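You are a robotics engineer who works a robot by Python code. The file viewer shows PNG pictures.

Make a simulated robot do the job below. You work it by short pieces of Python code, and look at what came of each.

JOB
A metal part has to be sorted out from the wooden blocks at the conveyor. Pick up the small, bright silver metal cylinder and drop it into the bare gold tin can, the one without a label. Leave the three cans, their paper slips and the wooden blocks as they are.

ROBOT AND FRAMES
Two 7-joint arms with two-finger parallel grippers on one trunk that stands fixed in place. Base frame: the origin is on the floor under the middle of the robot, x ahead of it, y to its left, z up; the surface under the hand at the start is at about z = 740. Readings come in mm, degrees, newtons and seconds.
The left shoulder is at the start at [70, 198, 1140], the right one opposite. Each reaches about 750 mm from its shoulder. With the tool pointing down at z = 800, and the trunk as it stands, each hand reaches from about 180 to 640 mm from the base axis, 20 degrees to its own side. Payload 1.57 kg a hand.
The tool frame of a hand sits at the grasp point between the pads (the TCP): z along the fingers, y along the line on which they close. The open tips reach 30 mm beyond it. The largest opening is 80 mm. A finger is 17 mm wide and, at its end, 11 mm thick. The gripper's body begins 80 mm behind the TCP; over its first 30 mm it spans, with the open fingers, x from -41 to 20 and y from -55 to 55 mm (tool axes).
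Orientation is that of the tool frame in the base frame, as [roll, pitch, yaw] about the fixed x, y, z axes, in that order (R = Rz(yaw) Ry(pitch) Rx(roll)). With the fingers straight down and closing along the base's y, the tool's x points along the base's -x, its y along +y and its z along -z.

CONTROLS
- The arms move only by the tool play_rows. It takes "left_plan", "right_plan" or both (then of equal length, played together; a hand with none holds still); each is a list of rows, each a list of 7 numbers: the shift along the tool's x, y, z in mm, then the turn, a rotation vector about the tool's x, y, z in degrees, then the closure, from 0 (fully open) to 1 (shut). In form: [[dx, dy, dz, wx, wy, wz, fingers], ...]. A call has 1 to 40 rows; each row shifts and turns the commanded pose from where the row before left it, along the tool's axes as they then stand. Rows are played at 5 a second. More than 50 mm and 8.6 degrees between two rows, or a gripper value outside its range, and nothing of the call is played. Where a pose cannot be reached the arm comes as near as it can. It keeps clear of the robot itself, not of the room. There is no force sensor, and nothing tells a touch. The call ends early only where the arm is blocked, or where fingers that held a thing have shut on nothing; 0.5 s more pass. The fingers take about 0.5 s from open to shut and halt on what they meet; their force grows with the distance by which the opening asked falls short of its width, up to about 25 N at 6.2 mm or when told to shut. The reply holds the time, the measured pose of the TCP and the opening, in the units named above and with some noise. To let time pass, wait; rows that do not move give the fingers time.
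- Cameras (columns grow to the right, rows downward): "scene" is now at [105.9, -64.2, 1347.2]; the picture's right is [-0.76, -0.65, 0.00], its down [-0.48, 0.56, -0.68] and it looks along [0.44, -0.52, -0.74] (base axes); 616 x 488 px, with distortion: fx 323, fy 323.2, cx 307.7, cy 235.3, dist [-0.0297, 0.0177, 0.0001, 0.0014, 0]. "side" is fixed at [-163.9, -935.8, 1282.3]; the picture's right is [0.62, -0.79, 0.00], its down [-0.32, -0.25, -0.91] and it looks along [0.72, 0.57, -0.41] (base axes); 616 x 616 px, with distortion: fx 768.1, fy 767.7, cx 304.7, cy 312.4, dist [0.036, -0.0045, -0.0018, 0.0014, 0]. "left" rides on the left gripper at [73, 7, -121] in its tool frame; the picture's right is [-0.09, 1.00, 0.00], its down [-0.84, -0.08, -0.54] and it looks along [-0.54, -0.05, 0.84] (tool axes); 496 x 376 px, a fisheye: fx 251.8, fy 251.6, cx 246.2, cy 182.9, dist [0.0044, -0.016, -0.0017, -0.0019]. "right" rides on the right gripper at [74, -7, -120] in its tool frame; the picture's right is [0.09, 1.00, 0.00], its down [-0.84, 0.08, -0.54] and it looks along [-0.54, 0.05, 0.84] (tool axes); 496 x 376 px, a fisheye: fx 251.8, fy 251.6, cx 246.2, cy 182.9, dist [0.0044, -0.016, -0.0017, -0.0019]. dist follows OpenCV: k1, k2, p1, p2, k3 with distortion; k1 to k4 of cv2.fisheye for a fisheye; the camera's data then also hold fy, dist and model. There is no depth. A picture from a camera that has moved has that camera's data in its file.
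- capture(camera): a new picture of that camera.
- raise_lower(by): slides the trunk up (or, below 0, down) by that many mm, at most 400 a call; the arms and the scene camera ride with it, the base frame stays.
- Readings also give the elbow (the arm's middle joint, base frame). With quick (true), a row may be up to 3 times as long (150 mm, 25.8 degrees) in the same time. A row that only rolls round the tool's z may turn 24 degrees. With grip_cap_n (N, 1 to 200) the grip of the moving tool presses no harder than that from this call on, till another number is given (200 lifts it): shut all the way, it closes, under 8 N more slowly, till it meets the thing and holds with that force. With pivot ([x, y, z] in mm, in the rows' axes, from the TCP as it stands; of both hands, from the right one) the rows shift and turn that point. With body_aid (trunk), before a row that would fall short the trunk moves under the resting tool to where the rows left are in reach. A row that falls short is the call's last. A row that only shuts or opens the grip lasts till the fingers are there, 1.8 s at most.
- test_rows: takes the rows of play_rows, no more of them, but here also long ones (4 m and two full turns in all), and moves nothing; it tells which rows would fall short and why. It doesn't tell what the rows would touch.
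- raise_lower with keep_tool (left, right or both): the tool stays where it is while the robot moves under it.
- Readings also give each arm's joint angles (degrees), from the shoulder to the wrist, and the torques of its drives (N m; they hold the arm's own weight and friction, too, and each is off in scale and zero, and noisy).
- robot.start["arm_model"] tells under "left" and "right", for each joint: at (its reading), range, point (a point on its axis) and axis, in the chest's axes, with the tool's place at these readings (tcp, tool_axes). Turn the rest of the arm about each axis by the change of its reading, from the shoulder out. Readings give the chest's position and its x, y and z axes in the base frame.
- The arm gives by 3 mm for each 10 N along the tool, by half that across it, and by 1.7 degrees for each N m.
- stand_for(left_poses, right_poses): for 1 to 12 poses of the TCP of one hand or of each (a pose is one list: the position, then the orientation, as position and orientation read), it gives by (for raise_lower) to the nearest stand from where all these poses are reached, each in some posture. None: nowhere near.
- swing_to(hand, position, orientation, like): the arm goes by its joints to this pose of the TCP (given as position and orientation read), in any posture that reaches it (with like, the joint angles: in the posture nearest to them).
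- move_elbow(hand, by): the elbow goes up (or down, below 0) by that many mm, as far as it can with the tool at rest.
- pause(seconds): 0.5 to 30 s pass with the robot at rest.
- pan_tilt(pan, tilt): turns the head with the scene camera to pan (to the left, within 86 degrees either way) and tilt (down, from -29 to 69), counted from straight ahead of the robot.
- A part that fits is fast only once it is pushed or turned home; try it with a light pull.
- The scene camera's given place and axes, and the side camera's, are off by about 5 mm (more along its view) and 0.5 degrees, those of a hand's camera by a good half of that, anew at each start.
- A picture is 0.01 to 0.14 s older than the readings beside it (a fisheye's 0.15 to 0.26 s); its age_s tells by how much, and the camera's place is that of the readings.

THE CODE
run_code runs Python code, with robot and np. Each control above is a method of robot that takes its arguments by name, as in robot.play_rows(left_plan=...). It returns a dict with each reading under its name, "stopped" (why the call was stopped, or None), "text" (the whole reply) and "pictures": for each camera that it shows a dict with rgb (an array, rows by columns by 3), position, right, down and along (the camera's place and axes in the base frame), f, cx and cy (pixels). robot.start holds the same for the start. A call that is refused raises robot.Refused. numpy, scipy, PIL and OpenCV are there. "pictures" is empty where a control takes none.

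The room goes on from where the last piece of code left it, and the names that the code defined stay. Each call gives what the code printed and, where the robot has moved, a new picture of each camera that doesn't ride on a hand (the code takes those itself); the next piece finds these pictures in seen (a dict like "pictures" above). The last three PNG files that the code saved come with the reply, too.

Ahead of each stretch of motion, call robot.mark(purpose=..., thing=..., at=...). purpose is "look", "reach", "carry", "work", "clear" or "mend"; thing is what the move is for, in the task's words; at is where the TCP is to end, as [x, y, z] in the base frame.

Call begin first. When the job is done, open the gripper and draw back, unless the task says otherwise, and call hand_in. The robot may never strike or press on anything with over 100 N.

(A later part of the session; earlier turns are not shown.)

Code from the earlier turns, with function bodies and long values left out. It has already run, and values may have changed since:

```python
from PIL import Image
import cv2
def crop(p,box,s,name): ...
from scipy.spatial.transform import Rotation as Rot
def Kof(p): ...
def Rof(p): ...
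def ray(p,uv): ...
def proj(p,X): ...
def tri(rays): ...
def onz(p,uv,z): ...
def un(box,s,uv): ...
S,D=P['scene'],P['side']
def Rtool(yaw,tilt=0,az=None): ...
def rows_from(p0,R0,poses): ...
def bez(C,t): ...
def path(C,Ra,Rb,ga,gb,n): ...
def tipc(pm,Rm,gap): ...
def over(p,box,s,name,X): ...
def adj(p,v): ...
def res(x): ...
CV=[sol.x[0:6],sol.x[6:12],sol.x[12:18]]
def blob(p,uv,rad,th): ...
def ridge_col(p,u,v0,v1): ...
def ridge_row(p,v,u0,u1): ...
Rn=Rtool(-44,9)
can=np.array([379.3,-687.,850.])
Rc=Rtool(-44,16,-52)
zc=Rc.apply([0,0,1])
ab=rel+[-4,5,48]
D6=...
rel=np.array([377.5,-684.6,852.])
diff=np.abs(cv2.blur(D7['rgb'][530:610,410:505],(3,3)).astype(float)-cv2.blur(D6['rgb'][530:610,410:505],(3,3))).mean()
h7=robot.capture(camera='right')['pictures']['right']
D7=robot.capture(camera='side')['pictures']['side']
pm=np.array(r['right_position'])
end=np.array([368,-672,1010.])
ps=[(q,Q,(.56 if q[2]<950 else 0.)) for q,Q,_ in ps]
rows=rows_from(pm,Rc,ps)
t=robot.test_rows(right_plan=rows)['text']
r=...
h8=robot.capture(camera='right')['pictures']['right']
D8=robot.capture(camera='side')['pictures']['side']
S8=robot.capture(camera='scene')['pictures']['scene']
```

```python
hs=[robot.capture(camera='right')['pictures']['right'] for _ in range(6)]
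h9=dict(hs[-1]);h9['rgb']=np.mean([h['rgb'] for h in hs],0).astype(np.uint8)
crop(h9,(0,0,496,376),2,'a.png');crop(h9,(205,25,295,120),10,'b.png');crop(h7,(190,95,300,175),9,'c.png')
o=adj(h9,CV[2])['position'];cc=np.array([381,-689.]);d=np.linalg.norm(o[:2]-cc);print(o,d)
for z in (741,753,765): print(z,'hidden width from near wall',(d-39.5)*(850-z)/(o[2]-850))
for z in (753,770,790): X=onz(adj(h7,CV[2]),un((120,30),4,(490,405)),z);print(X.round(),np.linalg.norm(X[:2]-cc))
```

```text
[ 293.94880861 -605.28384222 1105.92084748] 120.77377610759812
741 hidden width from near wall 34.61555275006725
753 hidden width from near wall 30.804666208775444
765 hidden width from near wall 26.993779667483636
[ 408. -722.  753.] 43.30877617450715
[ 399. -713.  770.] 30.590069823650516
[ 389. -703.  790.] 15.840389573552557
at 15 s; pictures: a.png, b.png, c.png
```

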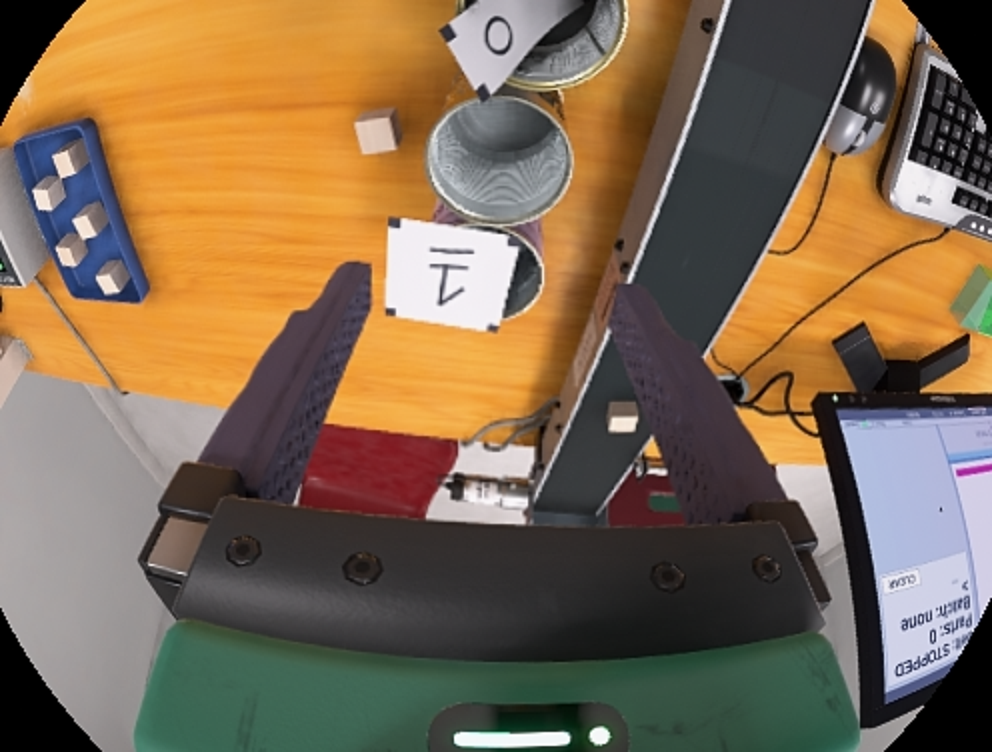

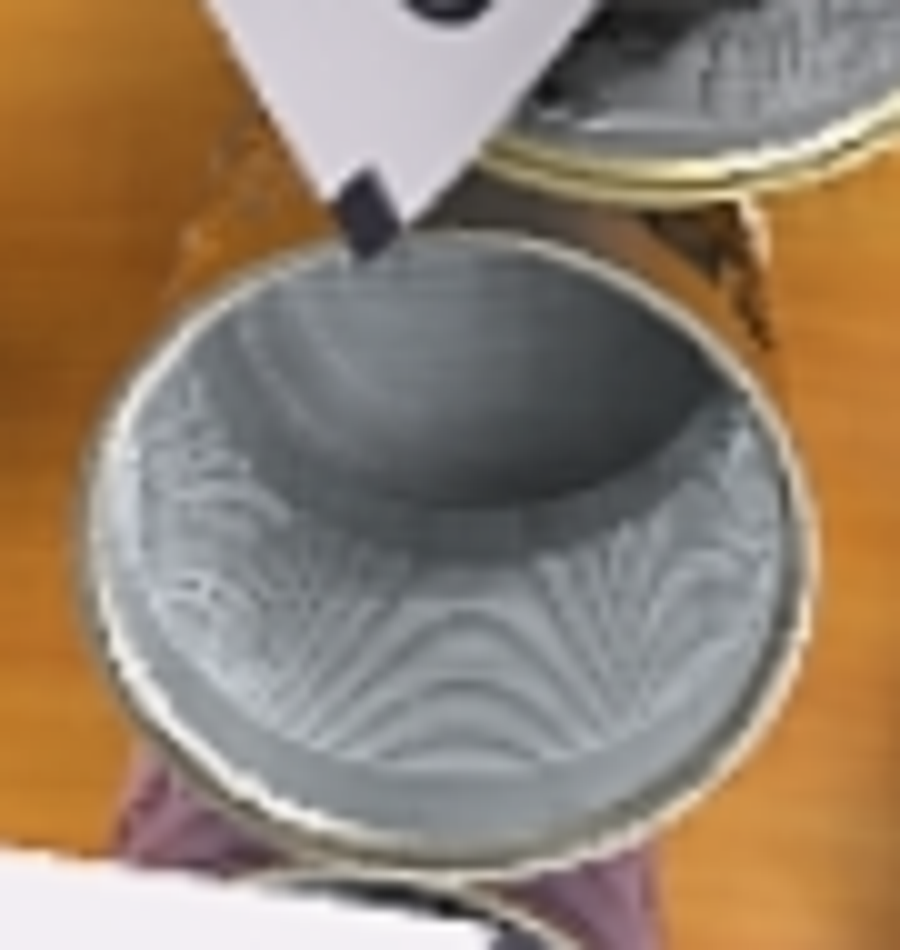

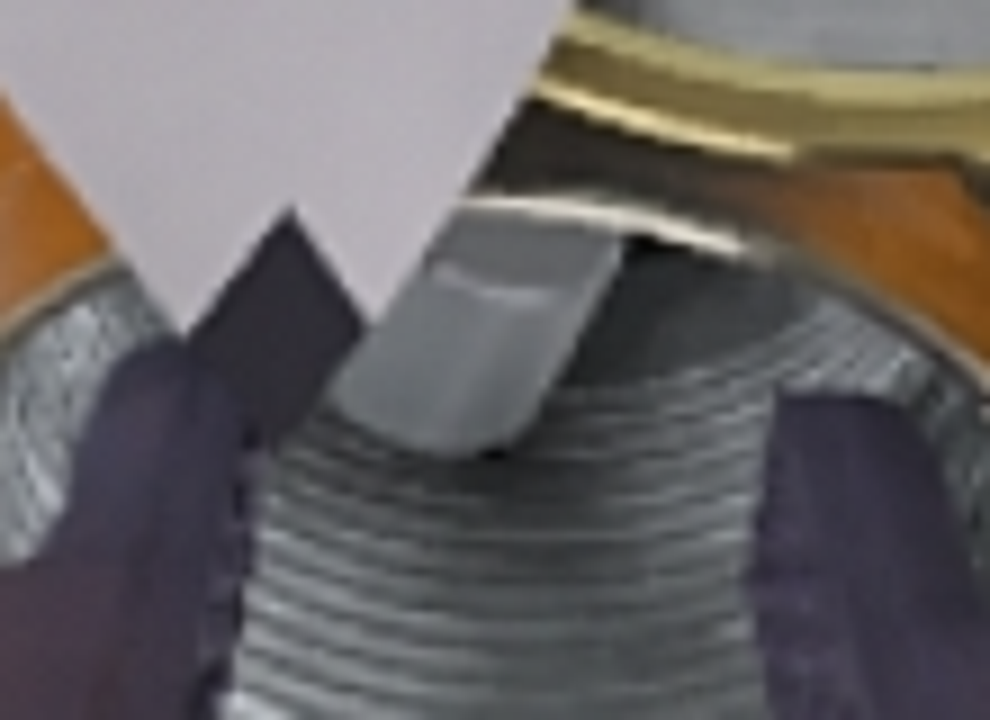

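```python
pm=np.array(r['right_position']);end=np.array([376,-681,1090.]);Re=Rtool(-44,9,-52)
rows=rows_from(pm,Rc,path([pm,end],Rc,Re,0,0,5));t=robot.test_rows(right_plan=rows)['text'];print(t)
if 'every row' in t:
    robot.mark(purpose='look',thing='silver metal cylinder in the bare gold tin can',at=end.tolist())
    r=robot.play_rows(right_plan=rows);print(r['stopped'],r['right_position'],r['right_finger_gap'])
    h10=robot.capture(camera='right')['pictures']['right'];u=proj(adj(h10,CV[2]),can)[0].astype(int)
    crop(h10,(0,0,496,376),2,'a.png');crop(h10,(u[0]-45,u[1]-45,u[0]+45,u[1]+45),10,'b.png')
```

```text
right hand would fall short: row 4, 5 (row 4: the arm is stretched; short by 7.0 mm and 1.0 degrees; the last pose is in reach with the trunk moved by 50.0 mm; with body_aid the robot looks for a place from which the rows are in reach)
at 15 s; pictures: scene, side
```

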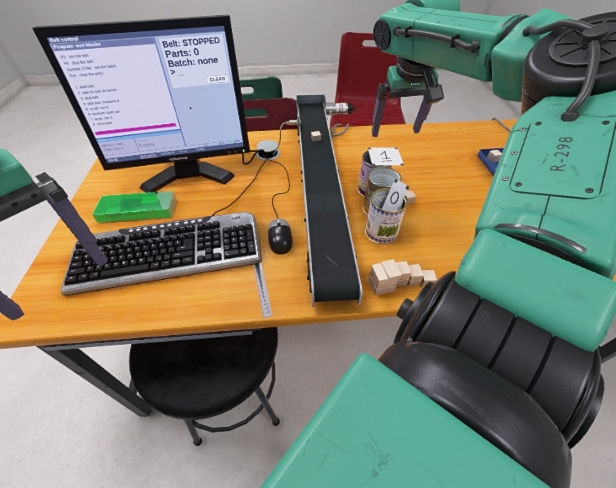

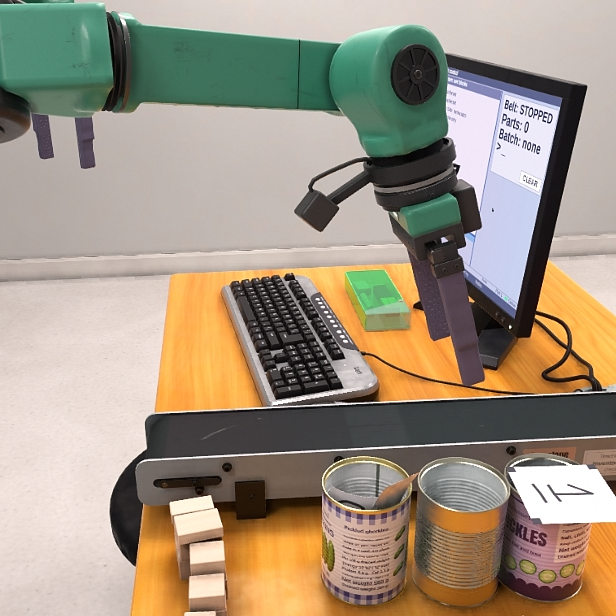

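```python
fw=np.array([np.cos(np.radians(-44)),np.sin(np.radians(-44)),0]);cand=[]
for dz in (50,80,110):
  for f in (0,15,30,45):
    for tl in (10,13,16):
        e=pm+fw*f+[0,0,dz];Re=Rtool(-44,tl,-52);o=e+Re.apply([74,-7,-120])
        cand.append(((np.linalg.norm(o[:2]-cc)-39.5)*85/(o[2]-850),dz,f,tl,e,Re))
cand.sort(key=lambda c:c[0])
for hid,dz,f,tl,end,Re in cand:
    rows=rows_from(pm,Rc,path([pm,end],Rc,Re,0,0,6))
    if 'every row' in robot.test_rows(right_plan=rows_from(pm,Rc,path([pm,end+fw*6],Rc,Re,0,0,6)))['text']: break
else: raise SystemExit
print(hid,dz,f,tl,end)
robot.mark(purpose='look',thing='silver metal cylinder in the bare gold tin can',at=end.tolist())
r=robot.play_rows(right_plan=rows);print(r['stopped'],r['right_position'],r['right_finger_gap'])
h10=robot.capture(camera='right')['pictures']['right'];u=proj(adj(h10,CV[2]),can)[0].astype(int)
crop(h10,(0,0,496,376),2,'a.png');crop(h10,(u[0]-45,u[1]-45,u[0]+45,u[1]+45),10,'b.png')
```

```text
15.899582124700443 50 30 16 [ 388.98019401 -691.53975111 1059.2       ]
None [388.9, -692.6, 1060.5] 79.9
at 17 s; pictures: scene, side, a.png, b.png
```

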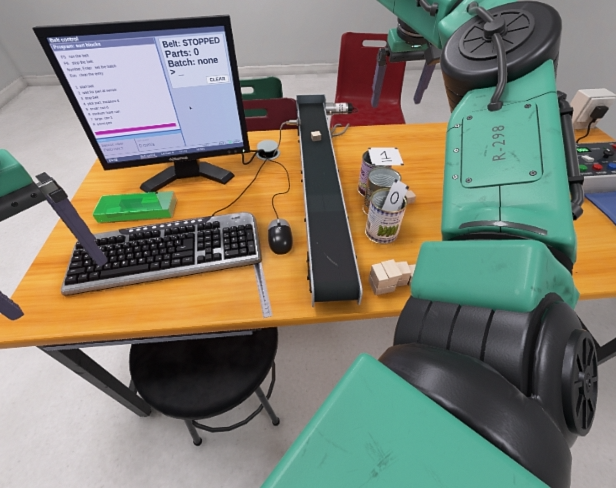

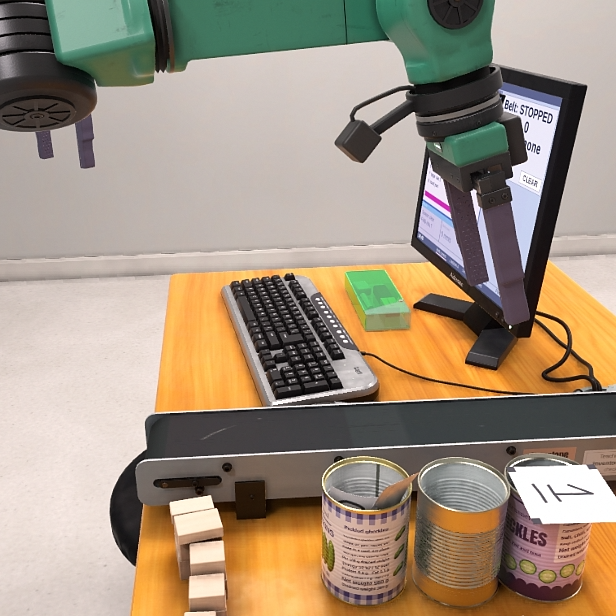

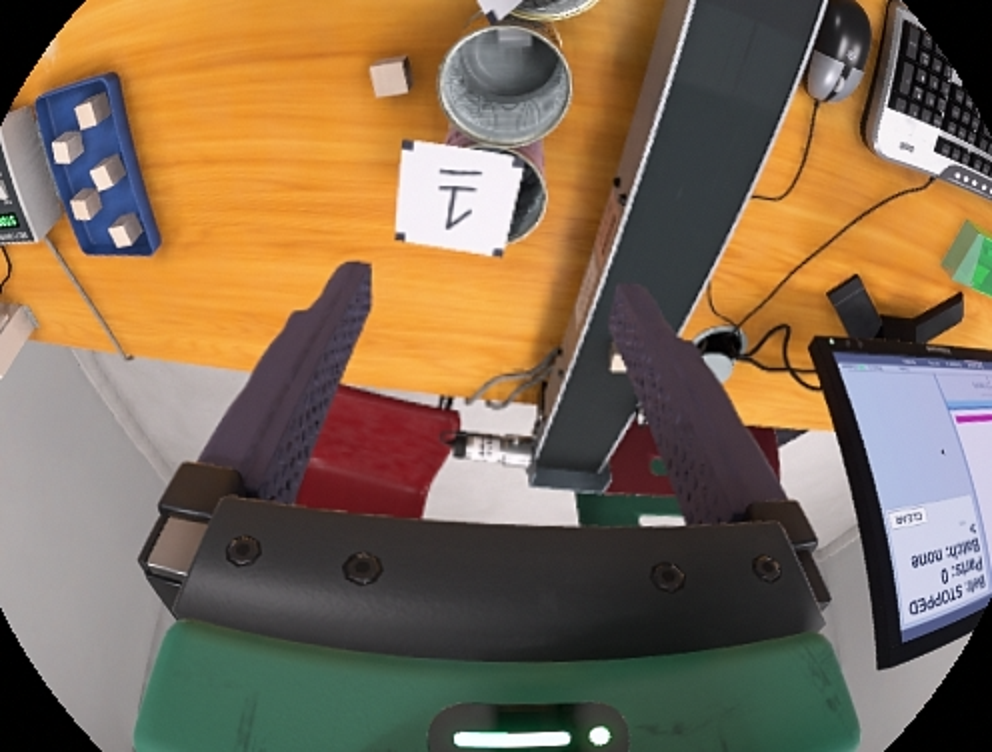

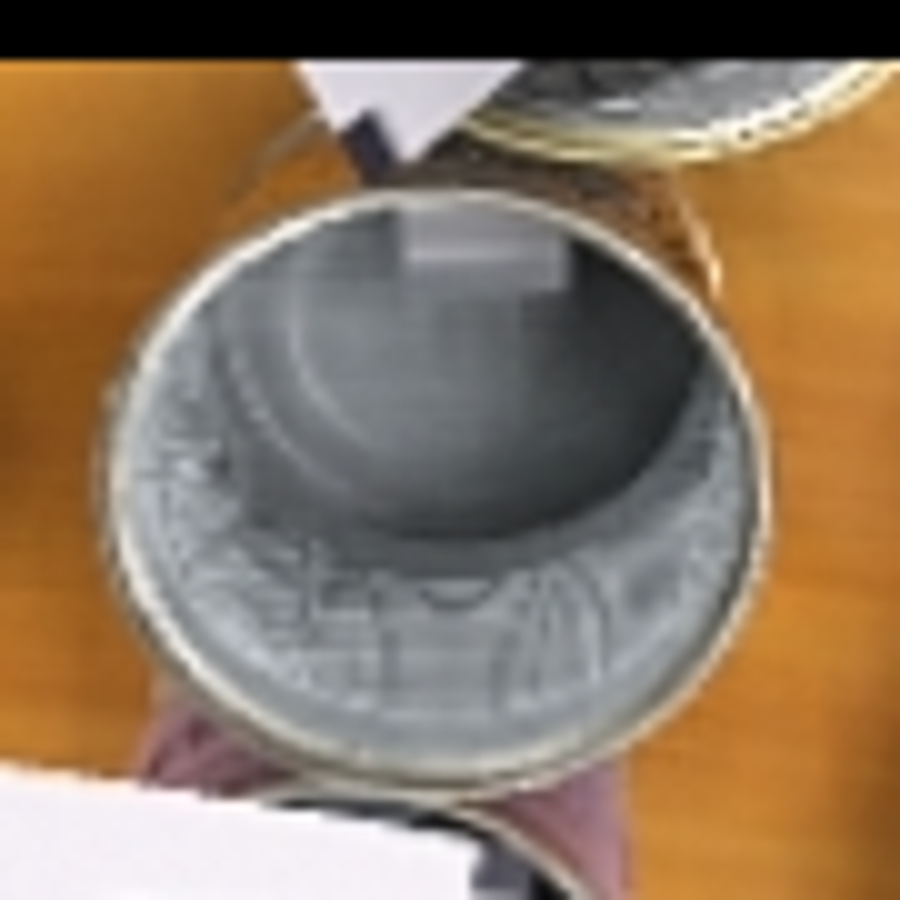

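Request:
hand_in()

```text
Handed in.
```

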